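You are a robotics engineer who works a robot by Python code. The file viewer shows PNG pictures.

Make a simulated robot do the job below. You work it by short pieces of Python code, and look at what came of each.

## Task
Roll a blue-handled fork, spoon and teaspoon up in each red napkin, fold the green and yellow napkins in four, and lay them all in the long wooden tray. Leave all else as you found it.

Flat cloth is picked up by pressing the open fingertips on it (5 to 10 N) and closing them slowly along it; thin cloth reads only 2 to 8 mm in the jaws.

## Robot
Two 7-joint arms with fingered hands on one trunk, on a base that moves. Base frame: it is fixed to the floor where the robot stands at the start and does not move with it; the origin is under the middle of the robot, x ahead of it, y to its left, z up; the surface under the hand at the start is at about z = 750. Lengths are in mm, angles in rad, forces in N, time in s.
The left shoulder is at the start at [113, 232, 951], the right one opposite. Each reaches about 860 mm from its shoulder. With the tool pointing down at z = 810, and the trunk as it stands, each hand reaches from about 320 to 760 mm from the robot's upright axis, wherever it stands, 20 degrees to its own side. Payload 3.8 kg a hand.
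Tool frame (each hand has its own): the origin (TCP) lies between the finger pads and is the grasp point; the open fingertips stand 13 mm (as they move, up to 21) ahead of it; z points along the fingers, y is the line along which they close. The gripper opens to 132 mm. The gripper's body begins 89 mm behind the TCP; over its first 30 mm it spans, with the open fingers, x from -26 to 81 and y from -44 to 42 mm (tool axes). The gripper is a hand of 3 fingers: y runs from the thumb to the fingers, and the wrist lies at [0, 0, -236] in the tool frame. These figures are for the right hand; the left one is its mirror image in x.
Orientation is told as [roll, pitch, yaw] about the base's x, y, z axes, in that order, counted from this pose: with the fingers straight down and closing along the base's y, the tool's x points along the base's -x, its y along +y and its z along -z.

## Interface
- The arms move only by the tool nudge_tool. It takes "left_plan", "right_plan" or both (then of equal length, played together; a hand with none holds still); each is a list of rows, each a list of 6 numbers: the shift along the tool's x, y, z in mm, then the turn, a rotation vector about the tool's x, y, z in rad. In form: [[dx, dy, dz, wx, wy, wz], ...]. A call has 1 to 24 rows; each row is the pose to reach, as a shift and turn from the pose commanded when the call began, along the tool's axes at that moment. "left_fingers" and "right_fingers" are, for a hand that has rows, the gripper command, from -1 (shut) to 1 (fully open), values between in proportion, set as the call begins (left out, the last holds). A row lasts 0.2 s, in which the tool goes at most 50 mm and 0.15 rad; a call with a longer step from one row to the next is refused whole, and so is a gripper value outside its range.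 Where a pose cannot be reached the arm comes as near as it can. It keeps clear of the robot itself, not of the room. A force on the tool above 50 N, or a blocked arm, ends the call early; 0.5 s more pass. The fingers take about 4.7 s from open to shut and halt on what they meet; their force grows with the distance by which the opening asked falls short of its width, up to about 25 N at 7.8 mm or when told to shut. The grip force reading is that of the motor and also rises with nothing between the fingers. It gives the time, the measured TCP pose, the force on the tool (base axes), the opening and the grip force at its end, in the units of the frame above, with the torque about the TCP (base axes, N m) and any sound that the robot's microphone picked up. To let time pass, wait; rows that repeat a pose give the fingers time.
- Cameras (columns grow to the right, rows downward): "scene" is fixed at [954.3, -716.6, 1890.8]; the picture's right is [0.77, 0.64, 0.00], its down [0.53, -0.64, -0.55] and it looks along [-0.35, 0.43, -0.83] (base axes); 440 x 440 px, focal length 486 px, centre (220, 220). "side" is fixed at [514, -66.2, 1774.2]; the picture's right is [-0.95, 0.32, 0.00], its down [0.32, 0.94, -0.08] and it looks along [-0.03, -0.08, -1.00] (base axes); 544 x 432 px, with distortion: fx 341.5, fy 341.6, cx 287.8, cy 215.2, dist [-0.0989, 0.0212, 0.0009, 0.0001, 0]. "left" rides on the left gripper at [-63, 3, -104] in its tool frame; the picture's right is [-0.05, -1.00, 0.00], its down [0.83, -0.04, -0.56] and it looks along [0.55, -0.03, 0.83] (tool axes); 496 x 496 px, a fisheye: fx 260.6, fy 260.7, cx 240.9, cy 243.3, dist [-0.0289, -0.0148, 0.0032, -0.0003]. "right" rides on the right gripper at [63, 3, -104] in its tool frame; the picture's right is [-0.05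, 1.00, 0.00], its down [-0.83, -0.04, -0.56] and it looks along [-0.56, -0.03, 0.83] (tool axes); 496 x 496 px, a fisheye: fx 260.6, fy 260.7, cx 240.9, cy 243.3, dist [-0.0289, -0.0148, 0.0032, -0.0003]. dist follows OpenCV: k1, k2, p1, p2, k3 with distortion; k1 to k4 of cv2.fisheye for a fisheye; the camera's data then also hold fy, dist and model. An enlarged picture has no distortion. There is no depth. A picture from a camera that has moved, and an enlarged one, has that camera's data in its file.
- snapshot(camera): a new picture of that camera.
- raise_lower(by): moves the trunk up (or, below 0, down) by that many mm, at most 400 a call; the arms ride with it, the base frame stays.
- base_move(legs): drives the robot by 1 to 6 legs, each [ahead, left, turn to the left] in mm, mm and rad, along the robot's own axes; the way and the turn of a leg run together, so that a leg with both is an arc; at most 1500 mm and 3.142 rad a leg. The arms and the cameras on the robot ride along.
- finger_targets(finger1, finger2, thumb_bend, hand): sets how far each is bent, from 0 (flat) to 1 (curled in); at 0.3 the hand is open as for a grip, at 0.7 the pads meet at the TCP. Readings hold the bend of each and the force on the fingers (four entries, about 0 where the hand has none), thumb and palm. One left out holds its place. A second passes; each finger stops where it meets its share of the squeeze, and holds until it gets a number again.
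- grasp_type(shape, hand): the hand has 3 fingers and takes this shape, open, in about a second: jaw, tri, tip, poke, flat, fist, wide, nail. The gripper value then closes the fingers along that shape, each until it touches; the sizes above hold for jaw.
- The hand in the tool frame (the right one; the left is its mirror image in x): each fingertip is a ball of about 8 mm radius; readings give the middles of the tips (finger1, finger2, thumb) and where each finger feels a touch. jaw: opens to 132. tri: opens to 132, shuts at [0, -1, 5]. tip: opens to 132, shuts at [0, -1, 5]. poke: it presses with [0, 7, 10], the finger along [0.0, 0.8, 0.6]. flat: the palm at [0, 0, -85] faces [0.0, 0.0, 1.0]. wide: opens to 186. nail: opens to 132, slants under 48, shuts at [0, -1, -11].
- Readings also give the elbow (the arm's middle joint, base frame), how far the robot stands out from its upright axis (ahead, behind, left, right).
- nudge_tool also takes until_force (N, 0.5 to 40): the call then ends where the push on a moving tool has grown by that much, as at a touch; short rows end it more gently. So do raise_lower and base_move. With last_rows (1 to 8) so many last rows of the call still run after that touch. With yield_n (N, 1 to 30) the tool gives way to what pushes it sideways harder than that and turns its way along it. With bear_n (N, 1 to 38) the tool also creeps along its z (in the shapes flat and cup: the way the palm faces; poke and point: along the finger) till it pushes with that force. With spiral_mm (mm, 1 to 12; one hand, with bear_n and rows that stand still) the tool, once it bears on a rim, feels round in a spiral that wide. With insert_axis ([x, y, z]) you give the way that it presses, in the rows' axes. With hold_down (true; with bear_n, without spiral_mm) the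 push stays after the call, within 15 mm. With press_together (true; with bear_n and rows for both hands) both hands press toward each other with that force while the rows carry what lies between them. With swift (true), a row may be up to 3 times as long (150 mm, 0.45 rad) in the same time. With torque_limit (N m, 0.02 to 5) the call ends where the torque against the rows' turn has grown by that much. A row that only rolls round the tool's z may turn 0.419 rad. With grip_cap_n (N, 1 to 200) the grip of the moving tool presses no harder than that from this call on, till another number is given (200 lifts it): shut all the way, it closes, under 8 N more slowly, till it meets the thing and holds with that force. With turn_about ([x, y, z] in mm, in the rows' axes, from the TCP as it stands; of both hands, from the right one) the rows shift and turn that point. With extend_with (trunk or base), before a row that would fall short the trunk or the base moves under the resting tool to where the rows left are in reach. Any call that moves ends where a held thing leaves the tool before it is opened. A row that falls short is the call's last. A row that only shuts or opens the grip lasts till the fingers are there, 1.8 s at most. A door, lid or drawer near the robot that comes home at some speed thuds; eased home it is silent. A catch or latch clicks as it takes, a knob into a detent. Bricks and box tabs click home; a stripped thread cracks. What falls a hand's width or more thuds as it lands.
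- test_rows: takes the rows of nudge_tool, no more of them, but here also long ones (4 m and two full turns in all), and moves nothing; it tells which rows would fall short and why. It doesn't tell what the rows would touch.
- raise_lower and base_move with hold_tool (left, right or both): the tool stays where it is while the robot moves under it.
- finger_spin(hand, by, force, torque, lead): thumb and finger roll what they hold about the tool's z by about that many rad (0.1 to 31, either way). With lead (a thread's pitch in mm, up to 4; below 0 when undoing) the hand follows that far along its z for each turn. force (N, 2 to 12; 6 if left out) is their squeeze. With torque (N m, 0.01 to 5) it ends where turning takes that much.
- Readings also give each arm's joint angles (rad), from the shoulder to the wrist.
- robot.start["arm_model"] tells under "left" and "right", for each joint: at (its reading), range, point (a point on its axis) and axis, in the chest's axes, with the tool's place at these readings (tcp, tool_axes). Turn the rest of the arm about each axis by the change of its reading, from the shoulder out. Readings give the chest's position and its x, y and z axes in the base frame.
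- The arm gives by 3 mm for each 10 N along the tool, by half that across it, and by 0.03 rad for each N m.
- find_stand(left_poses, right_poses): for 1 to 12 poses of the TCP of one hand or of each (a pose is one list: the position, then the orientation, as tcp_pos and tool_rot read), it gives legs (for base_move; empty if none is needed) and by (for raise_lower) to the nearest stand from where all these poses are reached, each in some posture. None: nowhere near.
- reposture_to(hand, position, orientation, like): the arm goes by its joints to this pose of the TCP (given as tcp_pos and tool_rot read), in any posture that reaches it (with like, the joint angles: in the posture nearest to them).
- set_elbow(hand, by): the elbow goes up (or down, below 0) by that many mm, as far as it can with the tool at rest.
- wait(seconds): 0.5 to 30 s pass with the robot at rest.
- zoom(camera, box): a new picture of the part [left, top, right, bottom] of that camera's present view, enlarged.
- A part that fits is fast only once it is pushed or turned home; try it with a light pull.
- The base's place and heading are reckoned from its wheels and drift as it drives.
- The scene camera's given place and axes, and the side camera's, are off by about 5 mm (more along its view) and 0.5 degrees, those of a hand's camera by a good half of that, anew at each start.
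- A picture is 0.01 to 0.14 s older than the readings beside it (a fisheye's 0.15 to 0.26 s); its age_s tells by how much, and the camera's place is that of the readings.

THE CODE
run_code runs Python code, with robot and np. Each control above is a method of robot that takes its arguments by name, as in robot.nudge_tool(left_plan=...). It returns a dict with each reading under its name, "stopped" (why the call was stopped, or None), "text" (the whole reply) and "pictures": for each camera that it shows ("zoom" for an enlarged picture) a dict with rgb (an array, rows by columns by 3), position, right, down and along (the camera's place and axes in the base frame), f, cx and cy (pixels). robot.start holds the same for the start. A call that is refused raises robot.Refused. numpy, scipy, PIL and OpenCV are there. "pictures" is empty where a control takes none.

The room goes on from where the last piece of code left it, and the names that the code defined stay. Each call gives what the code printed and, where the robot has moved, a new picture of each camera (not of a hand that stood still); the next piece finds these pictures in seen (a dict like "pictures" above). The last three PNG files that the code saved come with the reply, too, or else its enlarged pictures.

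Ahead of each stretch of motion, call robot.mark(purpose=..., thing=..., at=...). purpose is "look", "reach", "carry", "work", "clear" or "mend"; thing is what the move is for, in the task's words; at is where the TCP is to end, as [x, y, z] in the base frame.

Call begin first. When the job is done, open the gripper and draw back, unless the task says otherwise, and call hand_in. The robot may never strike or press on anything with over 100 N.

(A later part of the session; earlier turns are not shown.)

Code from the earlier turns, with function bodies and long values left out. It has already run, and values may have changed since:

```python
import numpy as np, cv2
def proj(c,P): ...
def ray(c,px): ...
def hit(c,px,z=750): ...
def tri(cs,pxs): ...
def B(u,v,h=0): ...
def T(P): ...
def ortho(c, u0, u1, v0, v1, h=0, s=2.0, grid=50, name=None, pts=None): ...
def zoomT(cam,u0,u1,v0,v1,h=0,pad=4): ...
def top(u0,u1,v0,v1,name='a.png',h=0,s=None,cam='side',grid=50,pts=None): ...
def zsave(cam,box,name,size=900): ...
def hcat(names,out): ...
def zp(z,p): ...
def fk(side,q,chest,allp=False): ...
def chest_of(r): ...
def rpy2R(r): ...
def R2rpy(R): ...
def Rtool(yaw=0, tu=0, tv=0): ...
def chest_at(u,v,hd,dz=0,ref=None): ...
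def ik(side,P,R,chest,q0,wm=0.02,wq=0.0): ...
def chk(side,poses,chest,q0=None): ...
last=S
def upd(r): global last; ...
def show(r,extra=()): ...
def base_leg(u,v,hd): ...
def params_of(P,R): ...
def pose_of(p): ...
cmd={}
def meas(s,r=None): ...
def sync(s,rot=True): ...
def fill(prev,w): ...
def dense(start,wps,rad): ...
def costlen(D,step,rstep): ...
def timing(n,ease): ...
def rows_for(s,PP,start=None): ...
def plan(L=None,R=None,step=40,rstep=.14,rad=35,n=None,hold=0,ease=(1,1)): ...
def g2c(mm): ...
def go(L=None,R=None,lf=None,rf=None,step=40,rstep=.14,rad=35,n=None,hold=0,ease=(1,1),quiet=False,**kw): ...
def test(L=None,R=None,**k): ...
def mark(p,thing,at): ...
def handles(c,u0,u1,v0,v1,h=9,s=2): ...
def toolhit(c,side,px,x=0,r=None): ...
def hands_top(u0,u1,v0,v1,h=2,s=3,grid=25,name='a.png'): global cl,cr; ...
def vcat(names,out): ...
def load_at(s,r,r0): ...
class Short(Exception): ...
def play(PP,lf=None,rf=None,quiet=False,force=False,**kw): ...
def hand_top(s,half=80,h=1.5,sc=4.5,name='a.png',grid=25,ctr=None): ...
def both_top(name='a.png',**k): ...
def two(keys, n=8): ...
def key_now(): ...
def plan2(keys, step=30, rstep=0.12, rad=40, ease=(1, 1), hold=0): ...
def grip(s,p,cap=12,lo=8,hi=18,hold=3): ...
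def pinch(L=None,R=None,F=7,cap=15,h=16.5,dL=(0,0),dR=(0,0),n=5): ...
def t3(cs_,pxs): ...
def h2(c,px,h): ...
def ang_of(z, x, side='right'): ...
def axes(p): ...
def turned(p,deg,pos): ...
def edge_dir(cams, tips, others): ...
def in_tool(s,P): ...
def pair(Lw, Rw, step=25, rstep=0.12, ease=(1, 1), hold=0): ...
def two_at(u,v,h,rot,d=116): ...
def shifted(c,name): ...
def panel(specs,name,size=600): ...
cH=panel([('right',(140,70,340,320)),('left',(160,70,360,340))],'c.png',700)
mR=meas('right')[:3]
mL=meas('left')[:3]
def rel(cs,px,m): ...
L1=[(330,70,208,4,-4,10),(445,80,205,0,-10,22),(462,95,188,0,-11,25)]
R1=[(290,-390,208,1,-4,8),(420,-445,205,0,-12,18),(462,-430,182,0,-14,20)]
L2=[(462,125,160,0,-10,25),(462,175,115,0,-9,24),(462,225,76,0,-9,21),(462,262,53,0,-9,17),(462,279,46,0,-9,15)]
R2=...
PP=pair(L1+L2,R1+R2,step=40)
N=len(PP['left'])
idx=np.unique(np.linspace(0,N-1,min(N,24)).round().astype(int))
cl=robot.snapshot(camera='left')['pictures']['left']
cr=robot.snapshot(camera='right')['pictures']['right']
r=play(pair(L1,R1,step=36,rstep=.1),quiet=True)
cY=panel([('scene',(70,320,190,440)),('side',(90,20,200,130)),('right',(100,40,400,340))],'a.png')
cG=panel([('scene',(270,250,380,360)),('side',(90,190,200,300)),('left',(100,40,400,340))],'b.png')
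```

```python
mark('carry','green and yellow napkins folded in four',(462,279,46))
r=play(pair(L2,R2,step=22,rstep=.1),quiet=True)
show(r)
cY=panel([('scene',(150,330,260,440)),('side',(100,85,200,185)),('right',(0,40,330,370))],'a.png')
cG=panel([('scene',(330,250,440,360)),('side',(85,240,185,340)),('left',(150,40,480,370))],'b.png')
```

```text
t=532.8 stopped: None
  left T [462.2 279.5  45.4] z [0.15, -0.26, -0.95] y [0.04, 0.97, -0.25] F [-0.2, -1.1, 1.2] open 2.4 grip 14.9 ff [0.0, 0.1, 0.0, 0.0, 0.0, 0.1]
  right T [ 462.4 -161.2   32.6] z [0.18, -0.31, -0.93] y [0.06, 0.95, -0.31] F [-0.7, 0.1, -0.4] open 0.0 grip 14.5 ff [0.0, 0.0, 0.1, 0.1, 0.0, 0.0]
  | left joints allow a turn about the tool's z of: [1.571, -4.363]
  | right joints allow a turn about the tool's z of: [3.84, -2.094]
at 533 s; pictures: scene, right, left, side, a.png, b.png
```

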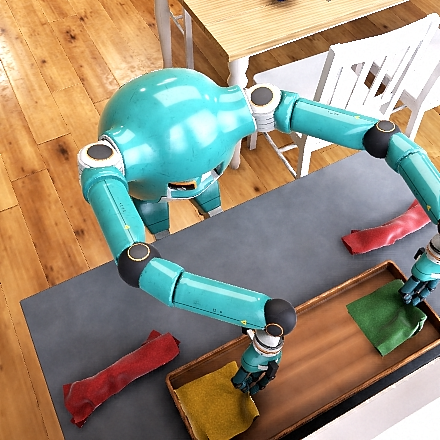

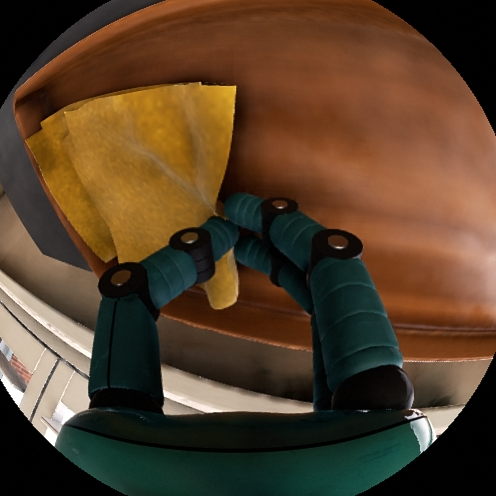

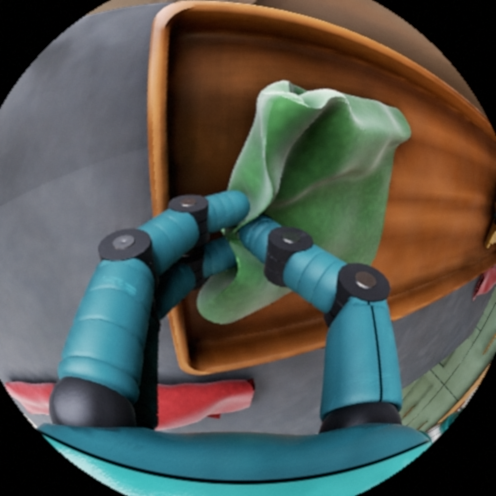

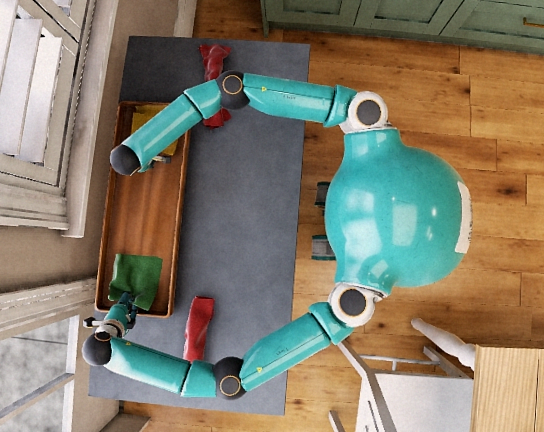

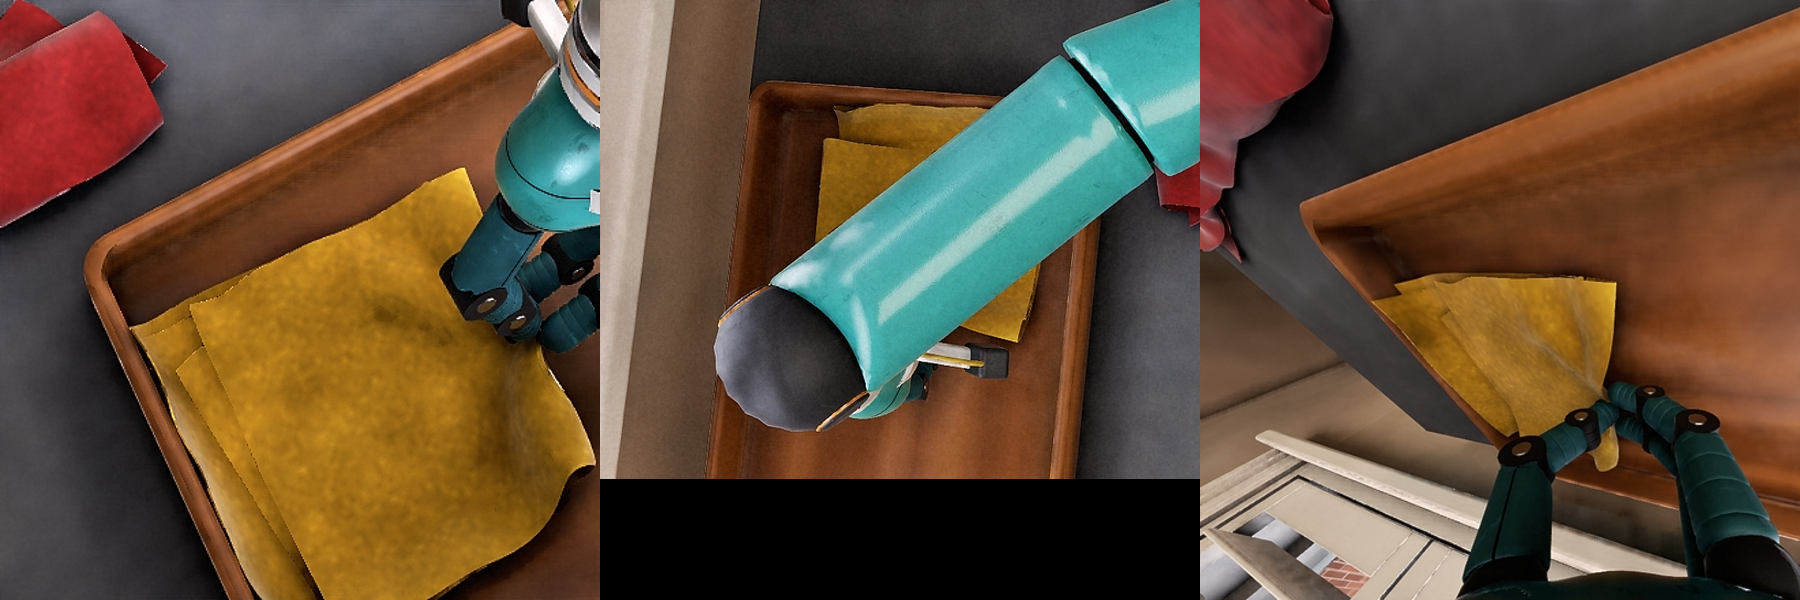

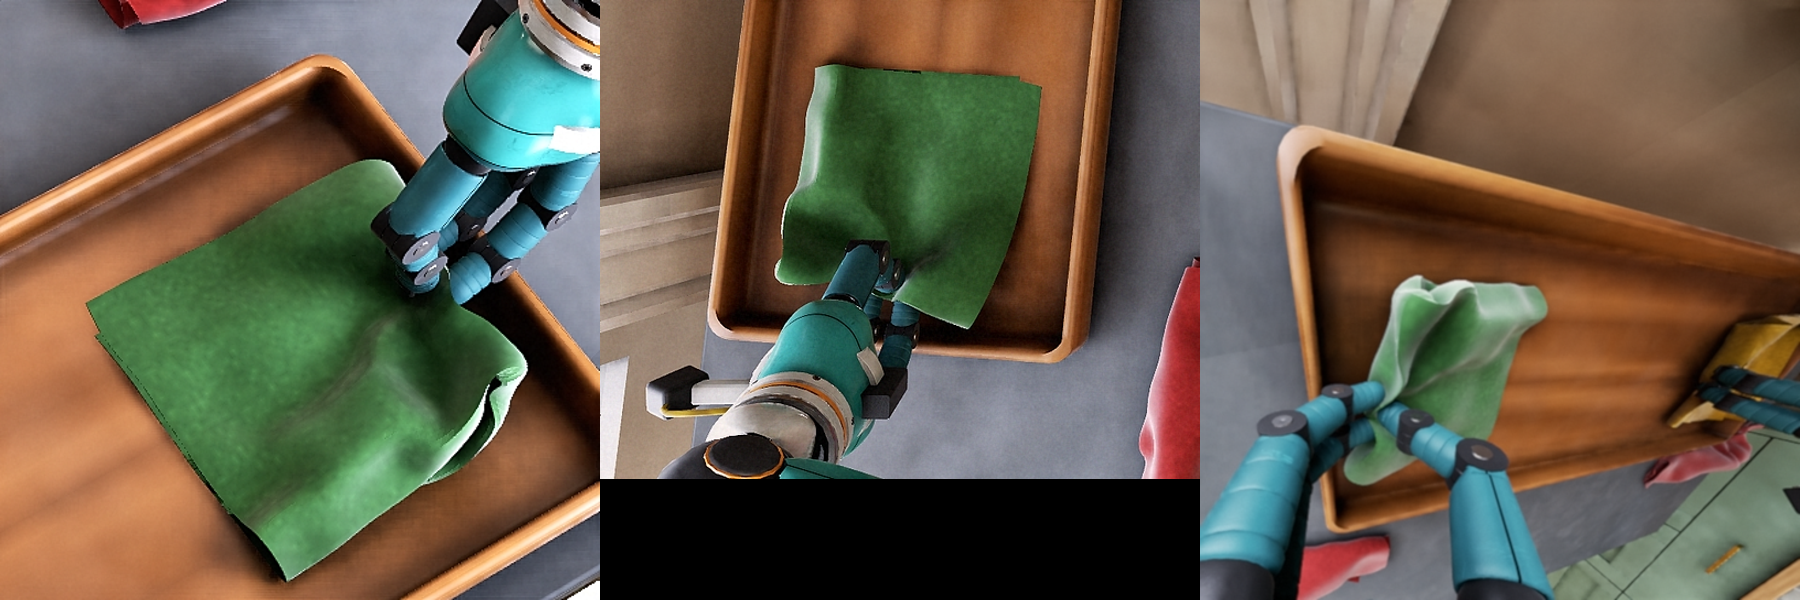

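```python
mark('carry','yellow napkin',(462,-149,31))
r=go(R=[(462,-149,31,0,-11,18)],step=6,quiet=True)
mark('clear','green and yellow napkins',(455,285,110))
r=go(L=[(462,274,48,0,-9,15)],R=[(462,-149,32,0,-11,18)],lf=22,rf=22,n=4,hold=3,quiet=True)
print(r['left_opening'],r['right_opening'],r['left_wrist_force'],r['right_wrist_force'])
r=go(L=[(460,279,70,0,-9,13),(445,292,125,-10,-9,8)],R=[(460,-144,55,0,-11,15),(445,-150,120,-10,-11,8)],step=22,quiet=True)
show(r)
cY=panel([('scene',(160,330,270,440)),('side',(100,85,200,185)),('right',(60,40,390,370))],'a.png')
cG=panel([('scene',(330,250,440,360)),('side',(85,240,185,340)),('left',(150,40,480,370))],'b.png')
```

```text
22.1 23.0 [-0.2, -0.9, 1.2] [-0.6, 0.0, -0.5]
t=536.6 stopped: None
  left T [444.7 292.3 124.2] z [0.16, -0.14, -0.98] y [0.19, 0.97, -0.11] F [-0.1, -0.6, 0.9] open 22.1 grip 0.2 ff [0.0, 0.0, 0.1, 0.1, 0.1, 0.0]
  right T [ 445.4 -151.1  118.8] z [0.19, -0.13, -0.97] y [0.2, 0.98, -0.1] F [-0.5, -0.3, -0.6] open 23.0 grip 0.0 ff [0.0, 0.0, 0.1, 0.0, 0.0, 0.0]
  | left joints allow a turn about the tool's z of: [1.571, -4.363]
  | right joints allow a turn about the tool's z of: [3.665, -2.269]
at 537 s; pictures: scene, right, left, side, a.png, b.png
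```

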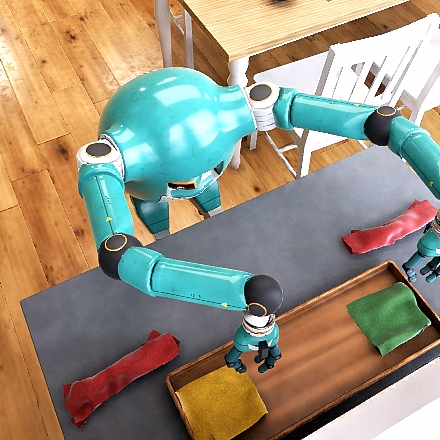

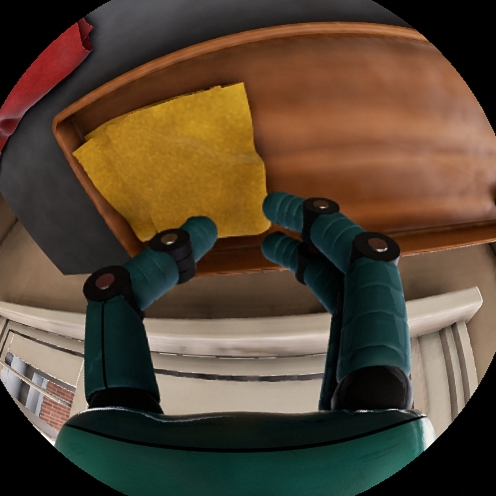

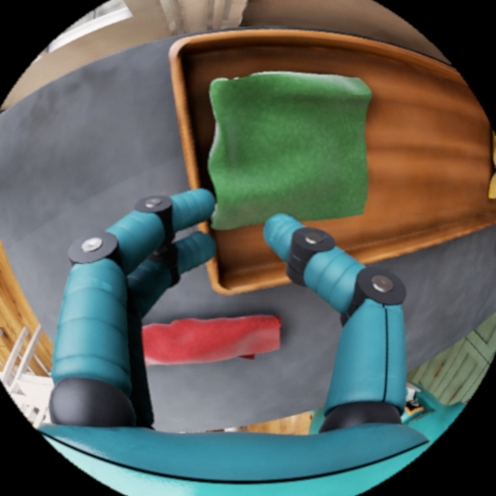

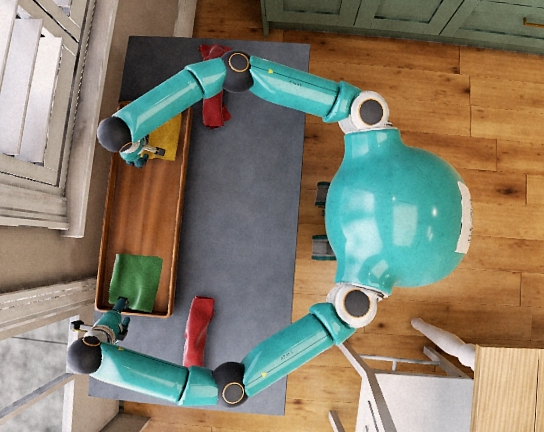

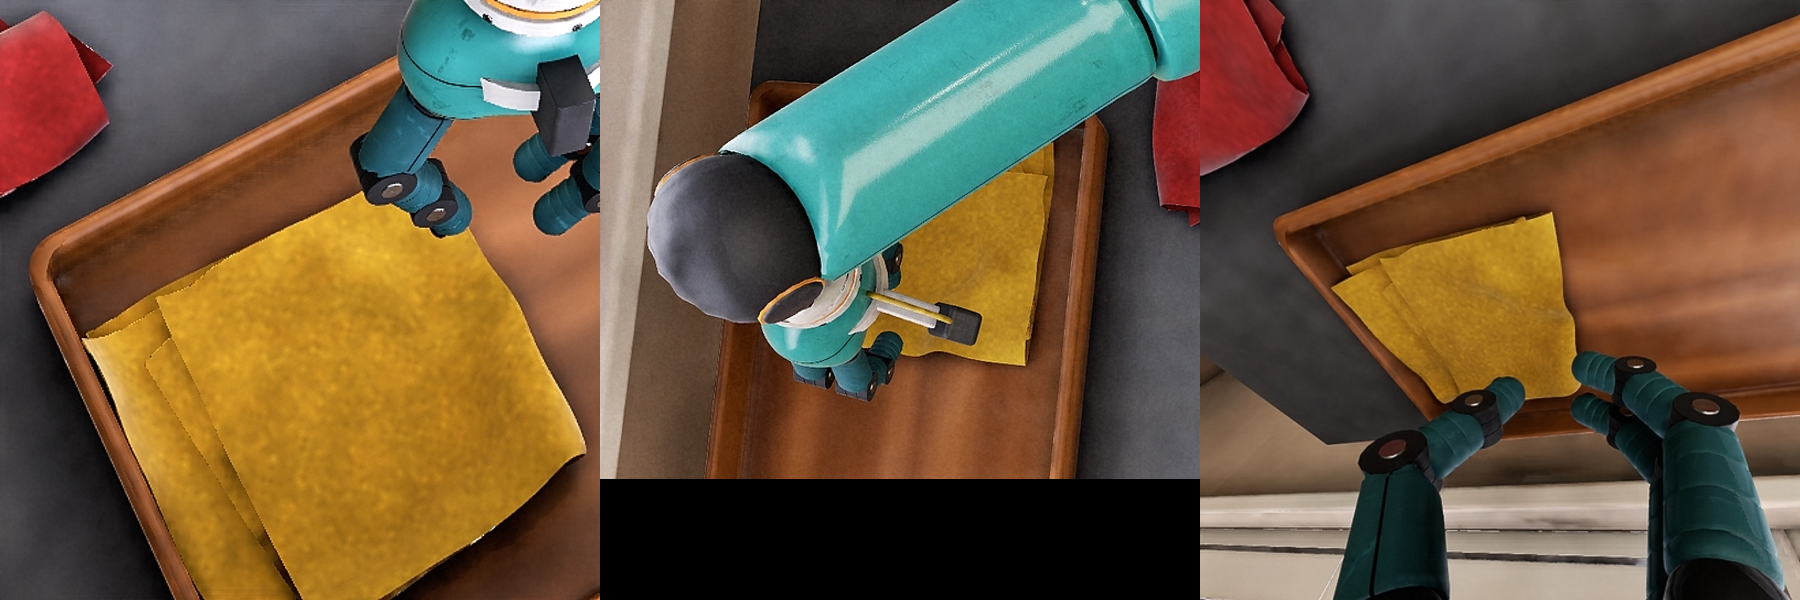

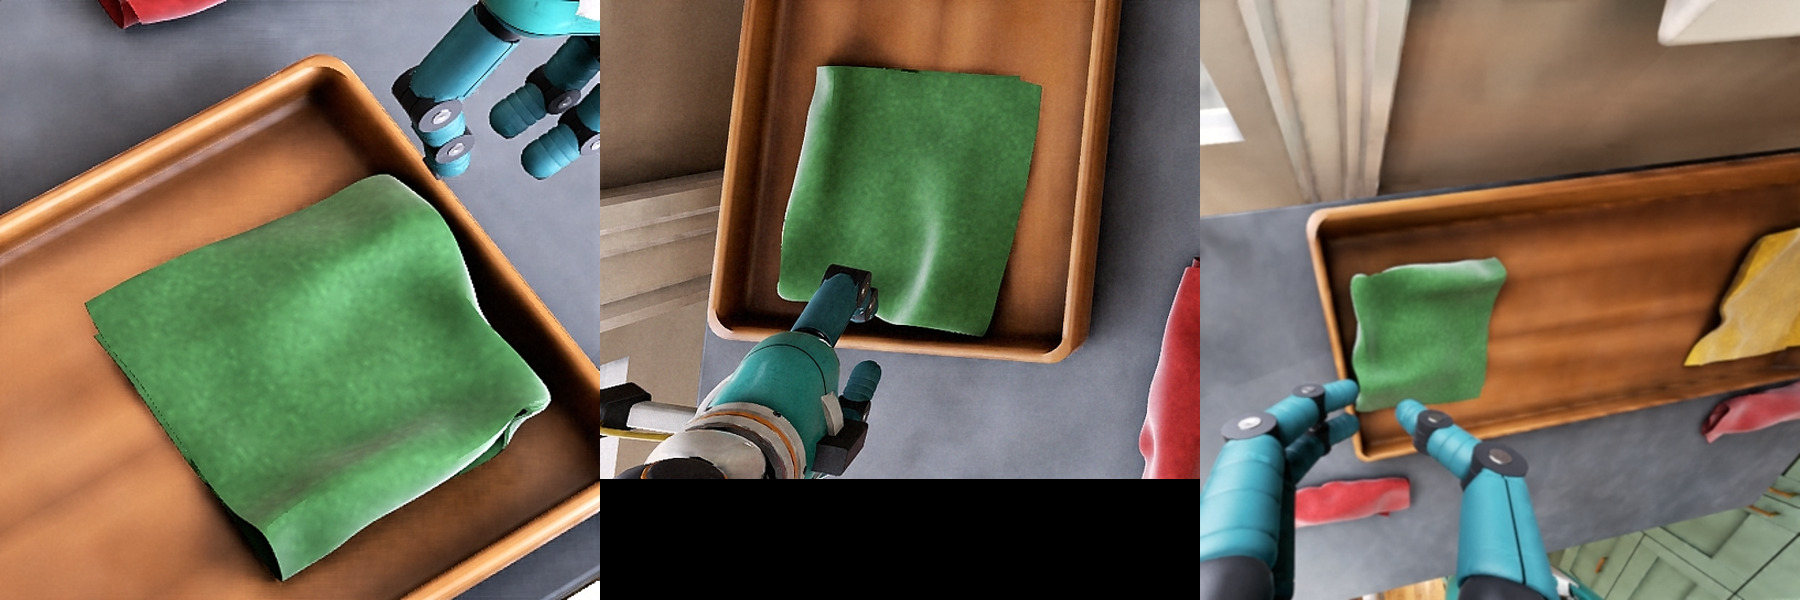

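```python
cr=robot.snapshot(camera='right')['pictures']['right']
z=robot.zoom(camera='right',box=(50,60,290,300))['pictures']['zoom']
ortho(z,360,590,-340,-110,10,4,25,'a.png')
ortho(shifted(zoomT('scene',360,590,-340,-110,10),'scene'),360,590,-340,-110,10,4,25,'b.png')
zsave('right',(55,90,205,260),'c.png',1000)
```

```text
at 537 s; pictures: a.png, b.png, c.png
```

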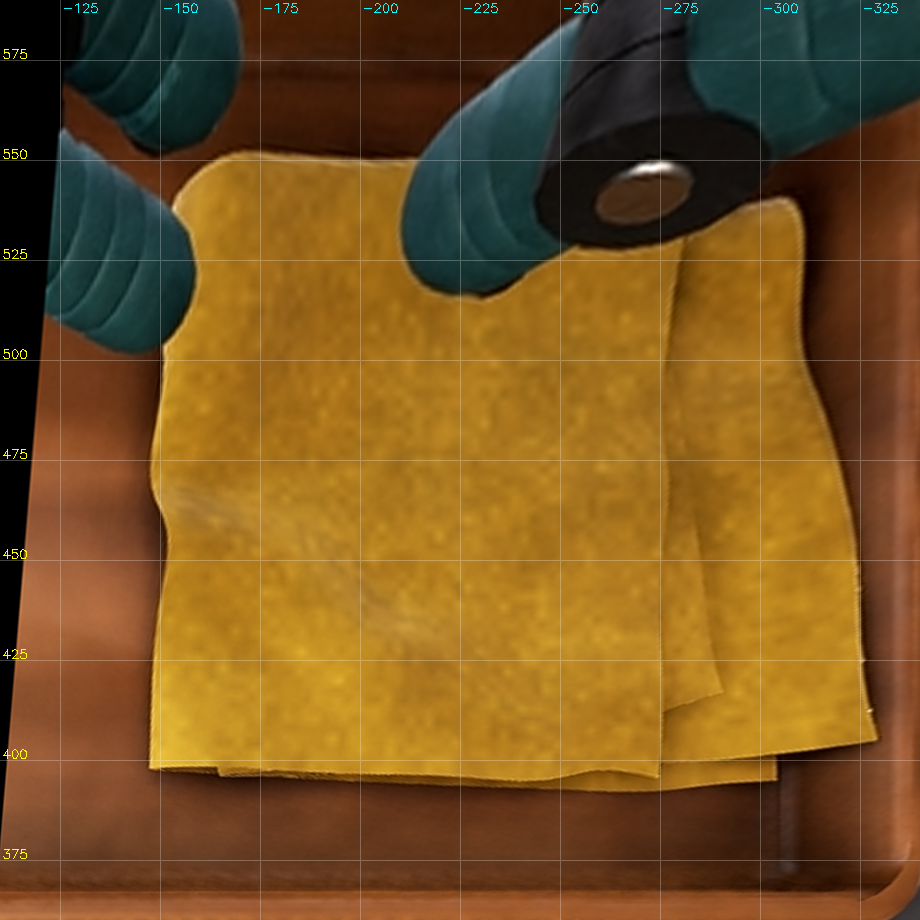

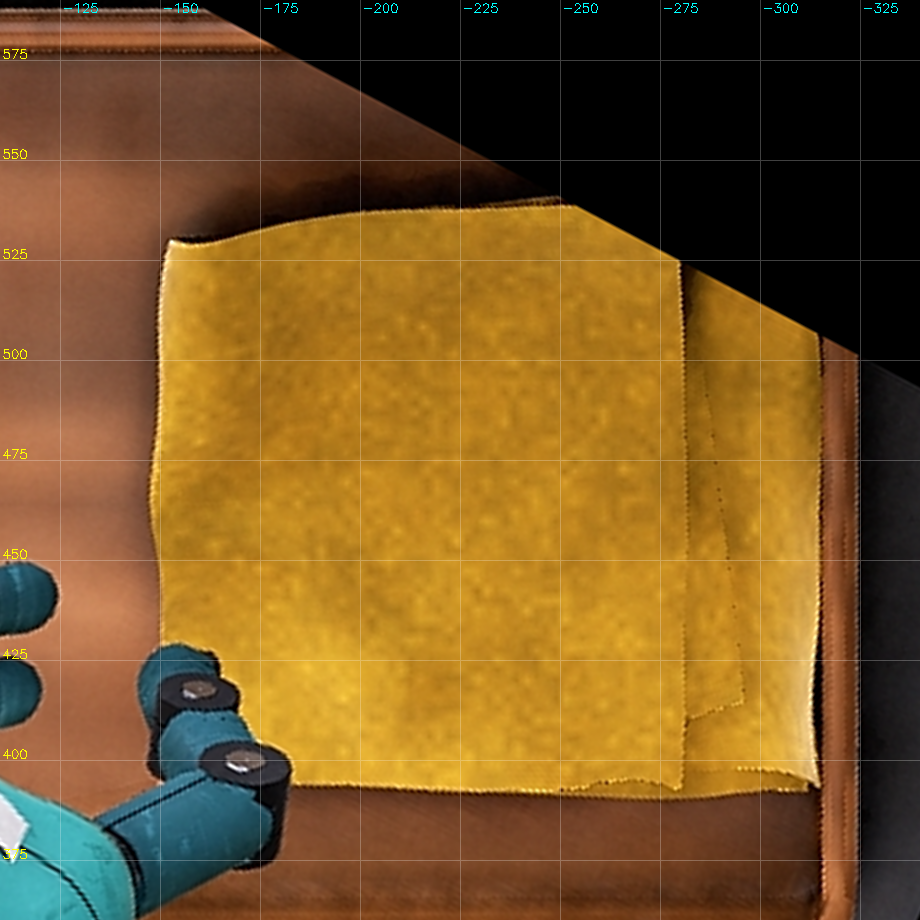

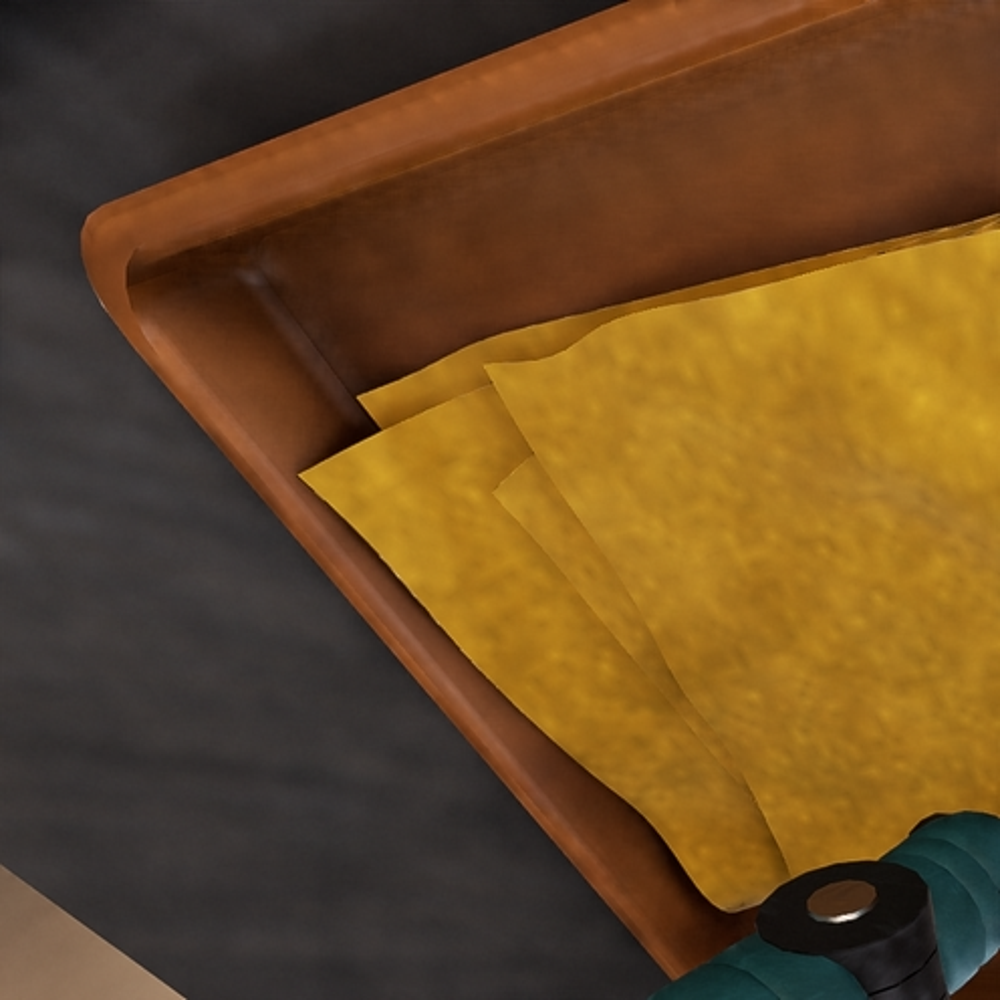

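```python
Lw=[(360,345,120,-50,-4,3),(277,382,85,-90,0,0)];Rw=[(370,-290,125,-50,-5,3),(295,-420,85,-90,0,0)]
test(L=Lw+[(277,382,16,-90,0,0)],R=Rw+[(295,-420,16,-90,0,0)])
mark('reach','red napkin rolls',(295,-420,85))
r=go(L=Lw,R=Rw,lf=62,rf=62,quiet=True)
show(r)
print([l for l in r['text'].split('\n') if 'stands' in l or 'ahead' in l])
cl=robot.snapshot(camera='left')['pictures']['left'];cr=robot.snapshot(camera='right')['pictures']['right']
ortho(cl,190,370,220,570,12,3.2,25,'a.png')
ortho(cr,200,380,-580,-230,12,3.2,25,'b.png')
ortho(shifted(zoomT('side',320,620,-380,360,10),'side'),320,620,-380,360,10,1.6,50,'c.png')
```

```text
N 13 every row is in reach
left fingertips at the last pose, as now bent (base frame): [[881.0, 107.0, 760.0], [890.0, 129.0, 760.0], [849.0, 133.0, 761.0]]
right fingertips at the last pose, as now bent (base frame): [[598.0, -619.0, 760.0], [589.0, -641.0, 760.0], [557.0, -615.0, 761.0]]
t=539.5 stopped: None
  left T [276.7 381.9  84. ] z [-0.0, -0.0, -1.0] y [1.0, -0.0, -0.0] F [0.0, -0.3, 0.8] open 61.2 grip 0.0 ff [0.1, 0.0, 0.1, 0.0, 0.1, 0.0]
  right T [ 294.6 -421.2   84.4] z [0.0, -0.0, -1.0] y [1.0, -0.0, 0.0] F [-0.5, -0.2, -1.0] open 61.7 grip 0.1 ff [0.0, 0.0, 0.0, 0.1, 0.0, 0.1]
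  | left joints allow a turn about the tool's z of: [0.349, -5.585]
  | right joints allow a turn about the tool's z of: [2.443, -3.491]
['stands out: [610.0, 300.0, 590.0, 580.0]']
at 540 s; pictures: scene, right, left, side, a.png, b.png, c.png
```

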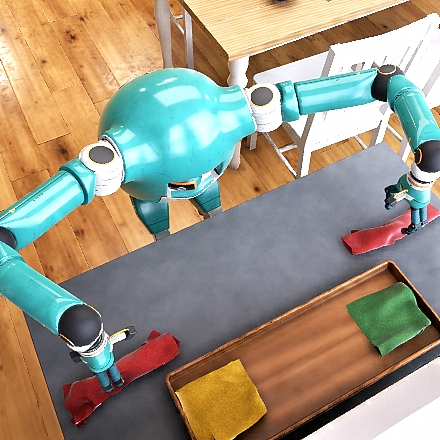

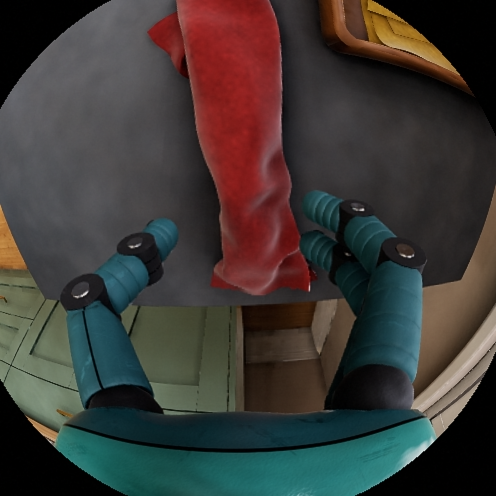

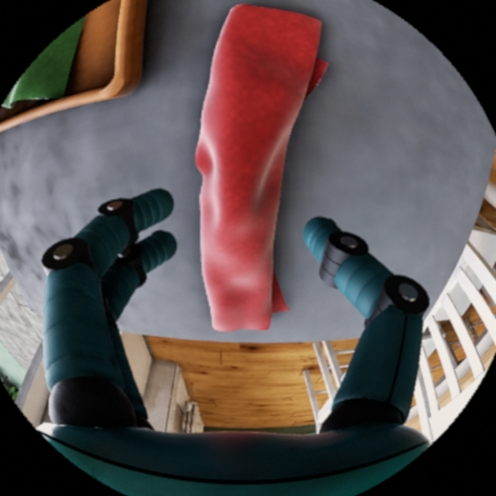

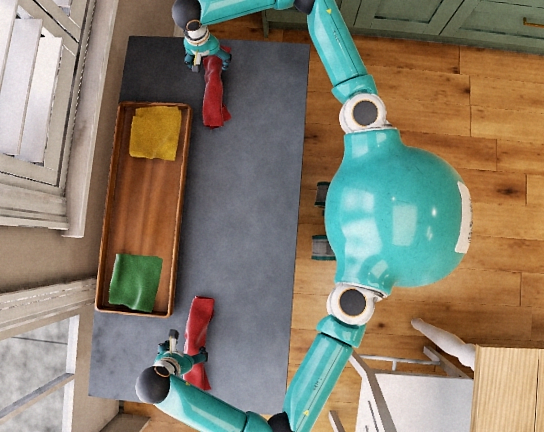

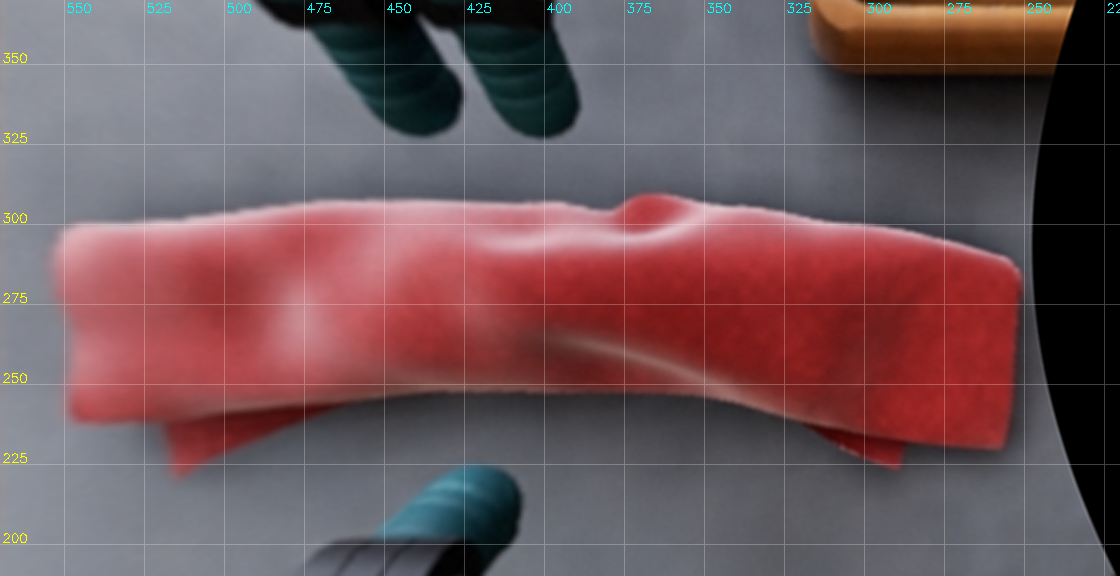

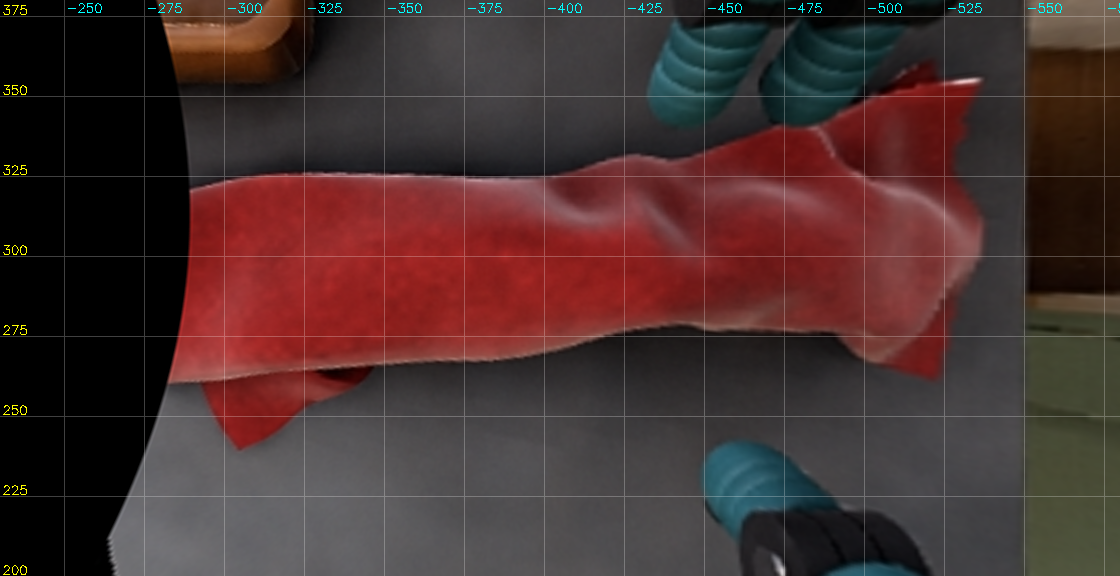

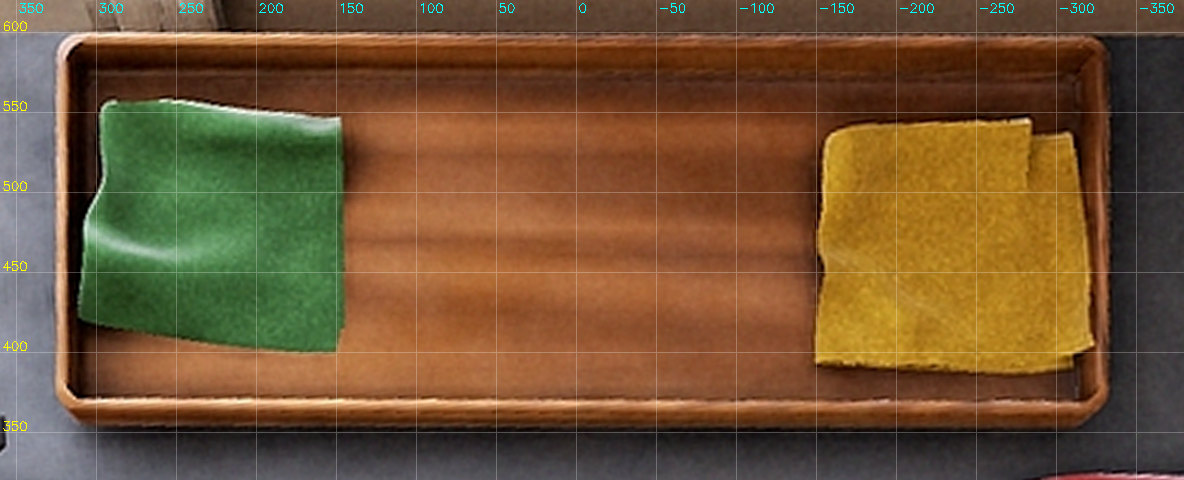

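```python
print(last['left_fingertips'],last['right_fingertips'])
mark('reach','red napkin rolls',(303,-420,15))
r=go(L=[(277,383,50,-90,0,0),(277,383,24,-90,0,0),(277,383,15.3,-90,0,0)],R=[(302,-420,50,-86,0,0),(303,-420,24,-86,0,0),(303,-420,15.3,-86,0,0)],lf=68,rf=66,step=16,quiet=True)
show(r);print(r['left_fingertips'],r['right_fingertips'])
r=go(L=[cmd['left']],R=[cmd['right']],lf=0,rf=0,hold=9,grip_cap_n=12,quiet=True)
show(r);print(r['left_fingertips'],r['right_fingertips'])
panel([('left',(90,0,400,330)),('right',(90,0,400,330))],'a.png',750)
```

```text
[[-11.4, 38.3, 4.5], [10.7, 39.1, 5.6], [-0.1, -38.9, 3.7]] [[11.6, 39.1, 5.7], [-12.2, 39.2, 4.6], [-0.7, -40.4, 3.6]]
t=541.2 stopped: None
  left T [276.8 382.7  14.7] z [-0.0, -0.0, -1.0] y [1.0, -0.0, -0.0] F [-0.2, -0.2, 0.9] open 67.4 grip 0.1 ff [0.1, 0.0, 0.1, 0.0, 0.1, 0.0]
  right T [ 303.1 -420.7   14.5] z [0.0, -0.0, -1.0] y [1.0, 0.06, 0.0] F [-0.9, -0.1, -0.5] open 64.8 grip 0.0 ff [0.1, 0.0, 0.1, 0.1, 0.0, 0.0]
  | left joints allow a turn about the tool's z of: [0.349, -5.585]
  | right joints allow a turn about the tool's z of: [2.618, -3.316]
[[-12.2, 42.7, 5.1], [12.1, 42.4, 4.8], [-0.1, -43.0, 3.9]] [[12.0, 40.1, 5.2], [-11.3, 40.5, 4.9], [-0.1, -42.0, 4.4]]
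t=546.3 stopped: None
  left T [276.7 382.6  15.1] z [-0.0, -0.0, -1.0] y [1.0, -0.0, -0.0] F [0.0, -0.4, 2.2] open 27.4 grip 11.7 ff [0.0, 0.2, 0.0, 0.1, 8.9, 0.0]
  right T [ 302.8 -420.7   15.4] z [0.0, -0.0, -1.0] y [1.0, 0.06, 0.0] F [-0.2, -0.2, 1.8] open 28.1 grip 12.3 ff [0.3, 0.0, 0.1, 0.0, 12.3, 0.0]
  | left joints allow a turn about the tool's z of: [0.349, -5.585]
  | right joints allow a turn about the tool's z of: [2.618, -3.316]
[[-11.5, 10.7, 5.8], [12.3, 9.9, 5.9], [-0.2, -35.8, 5.0]] [[12.4, 19.7, 4.5], [-11.9, 21.6, 5.7], [0.6, -26.2, 4.2]]
at 547 s; pictures: scene, right, left, side, a.png
```

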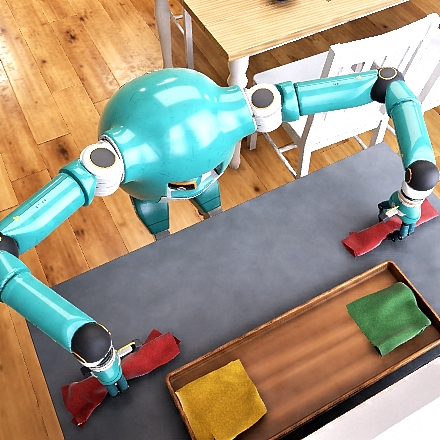

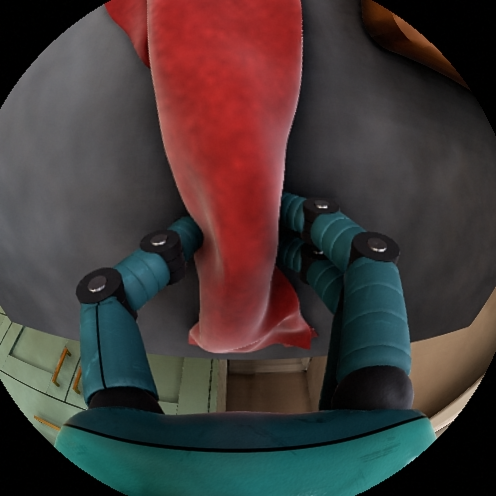

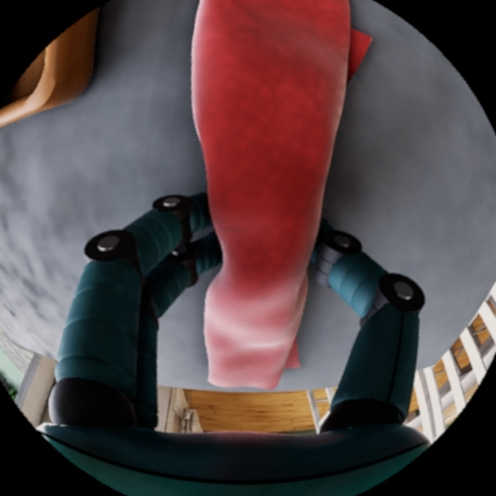

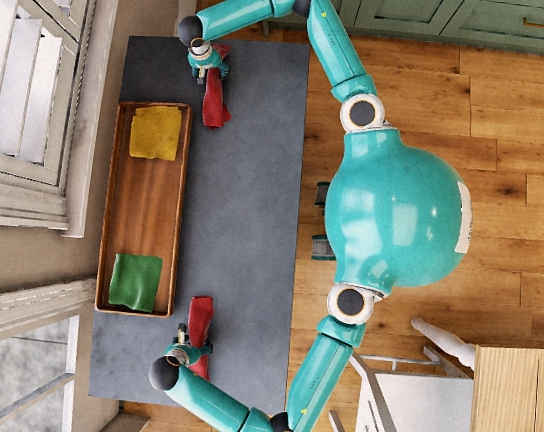

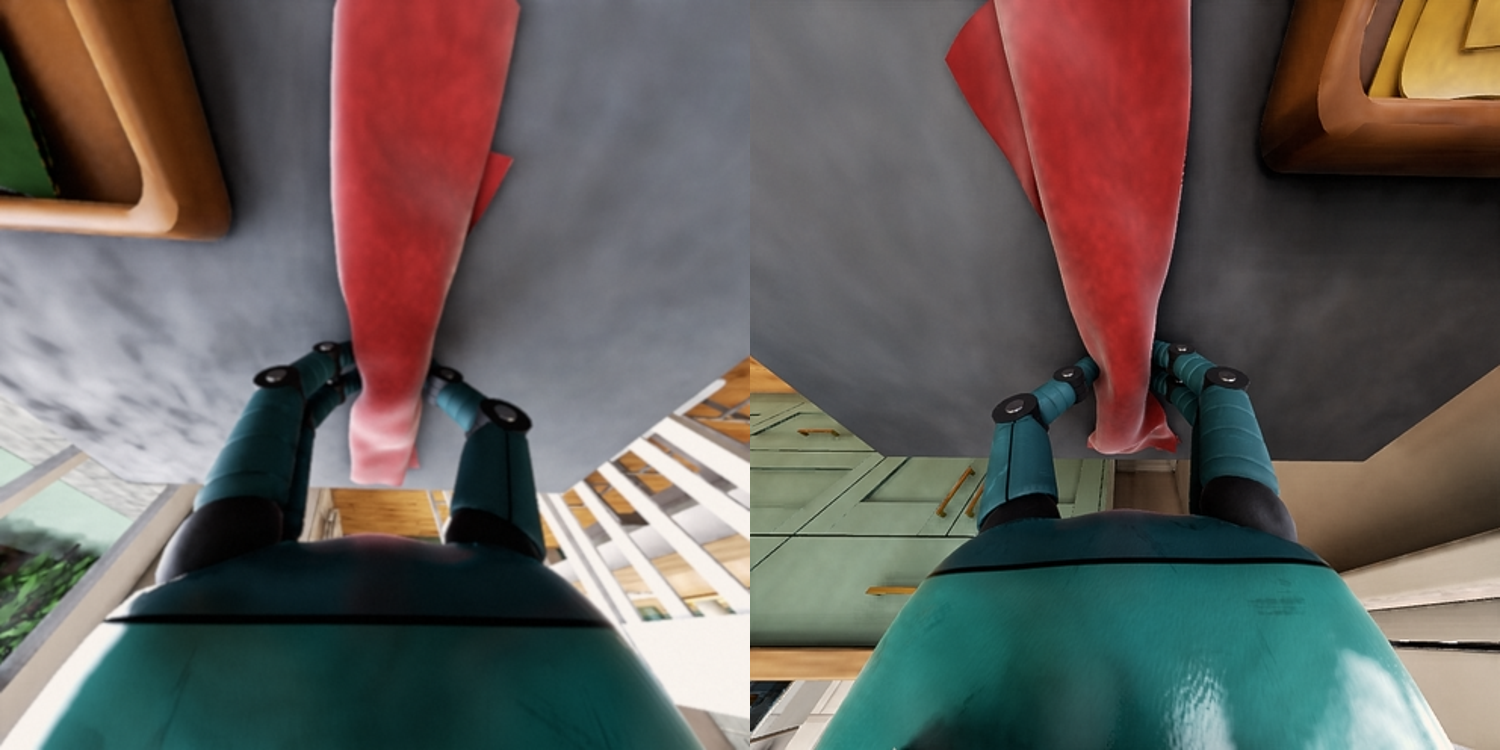

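```python
mark('carry','red napkin rolls',(303,-420,55))
r=go(L=[(277,383,55,-90,0,0)],R=[(303,-420,55,-86,0,0)],step=9,hold=2,quiet=True)
show(r);print(r['left_fingertips'],r['right_fingertips'],r['left_wrist_torque'] if 'left_wrist_torque' in r else [k for k in r.keys()])
print(r.get('right_wrist_torque'))
panel([('scene',(330,170,440,280)),('side',(150,285,265,400)),('left',(90,0,400,400))],'a.png')
panel([('scene',(50,310,190,440)),('side',(155,30,270,145)),('right',(90,0,400,400))],'b.png')
```

```text
t=548.7 stopped: None
  left T [276.8 383.1  54.1] z [-0.0, -0.0, -1.0] y [1.0, -0.0, -0.0] F [-0.1, -0.3, -0.1] open 16.6 grip 5.1 ff [0.0, 0.0, 0.0, 0.0, 0.4, 0.0]
  right T [ 303.6 -420.3   54. ] z [0.0, -0.0, -1.0] y [1.0, 0.06, 0.0] F [-0.6, -0.1, -1.2] open 19.7 grip 5.2 ff [0.0, 0.1, 0.0, 0.0, 1.1, 0.0]
  | left joints allow a turn about the tool's z of: [0.349, -5.585]
  | right joints allow a turn about the tool's z of: [2.618, -3.316]
[[-12.1, 4.8, 4.7], [12.1, 2.8, 4.9], [-0.1, -27.8, 3.8]] [[11.3, 14.6, 3.7], [-11.8, 15.3, 5.2], [-0.6, -20.2, 4.2]] ['stopped', 'text', 'time_s', 'left_tcp_pos', 'left_tool_rot', 'left_wrist_force', 'left_mean force', 'left_moment', 'left_opening', 'left_grasp_force', 'left_shape', 'left_bend', 'left_finger forces', 'left_fingertips', 'left_touch', 'left_joint angles', 'left_elbow', 'right_tcp_pos', 'right_tool_rot', 'right_wrist_force', 'right_mean force', 'right_moment', 'right_opening', 'right_grasp_force', 'right_shape', 'right_bend', 'right_finger forces', 'right_fingertips', 'right_touch', 'right_joint angles', 'right_elbow', "left joints allow a turn about the tool's z of", "right joints allow a turn about the tool's z of", 'trunk travel left (down, up)', 'robot x, y, heading', 'stands out', 'chest position', 'chest axes',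 'pictures']
None
at 549 s; pictures: scene, right, left, side, a.png, b.png
```

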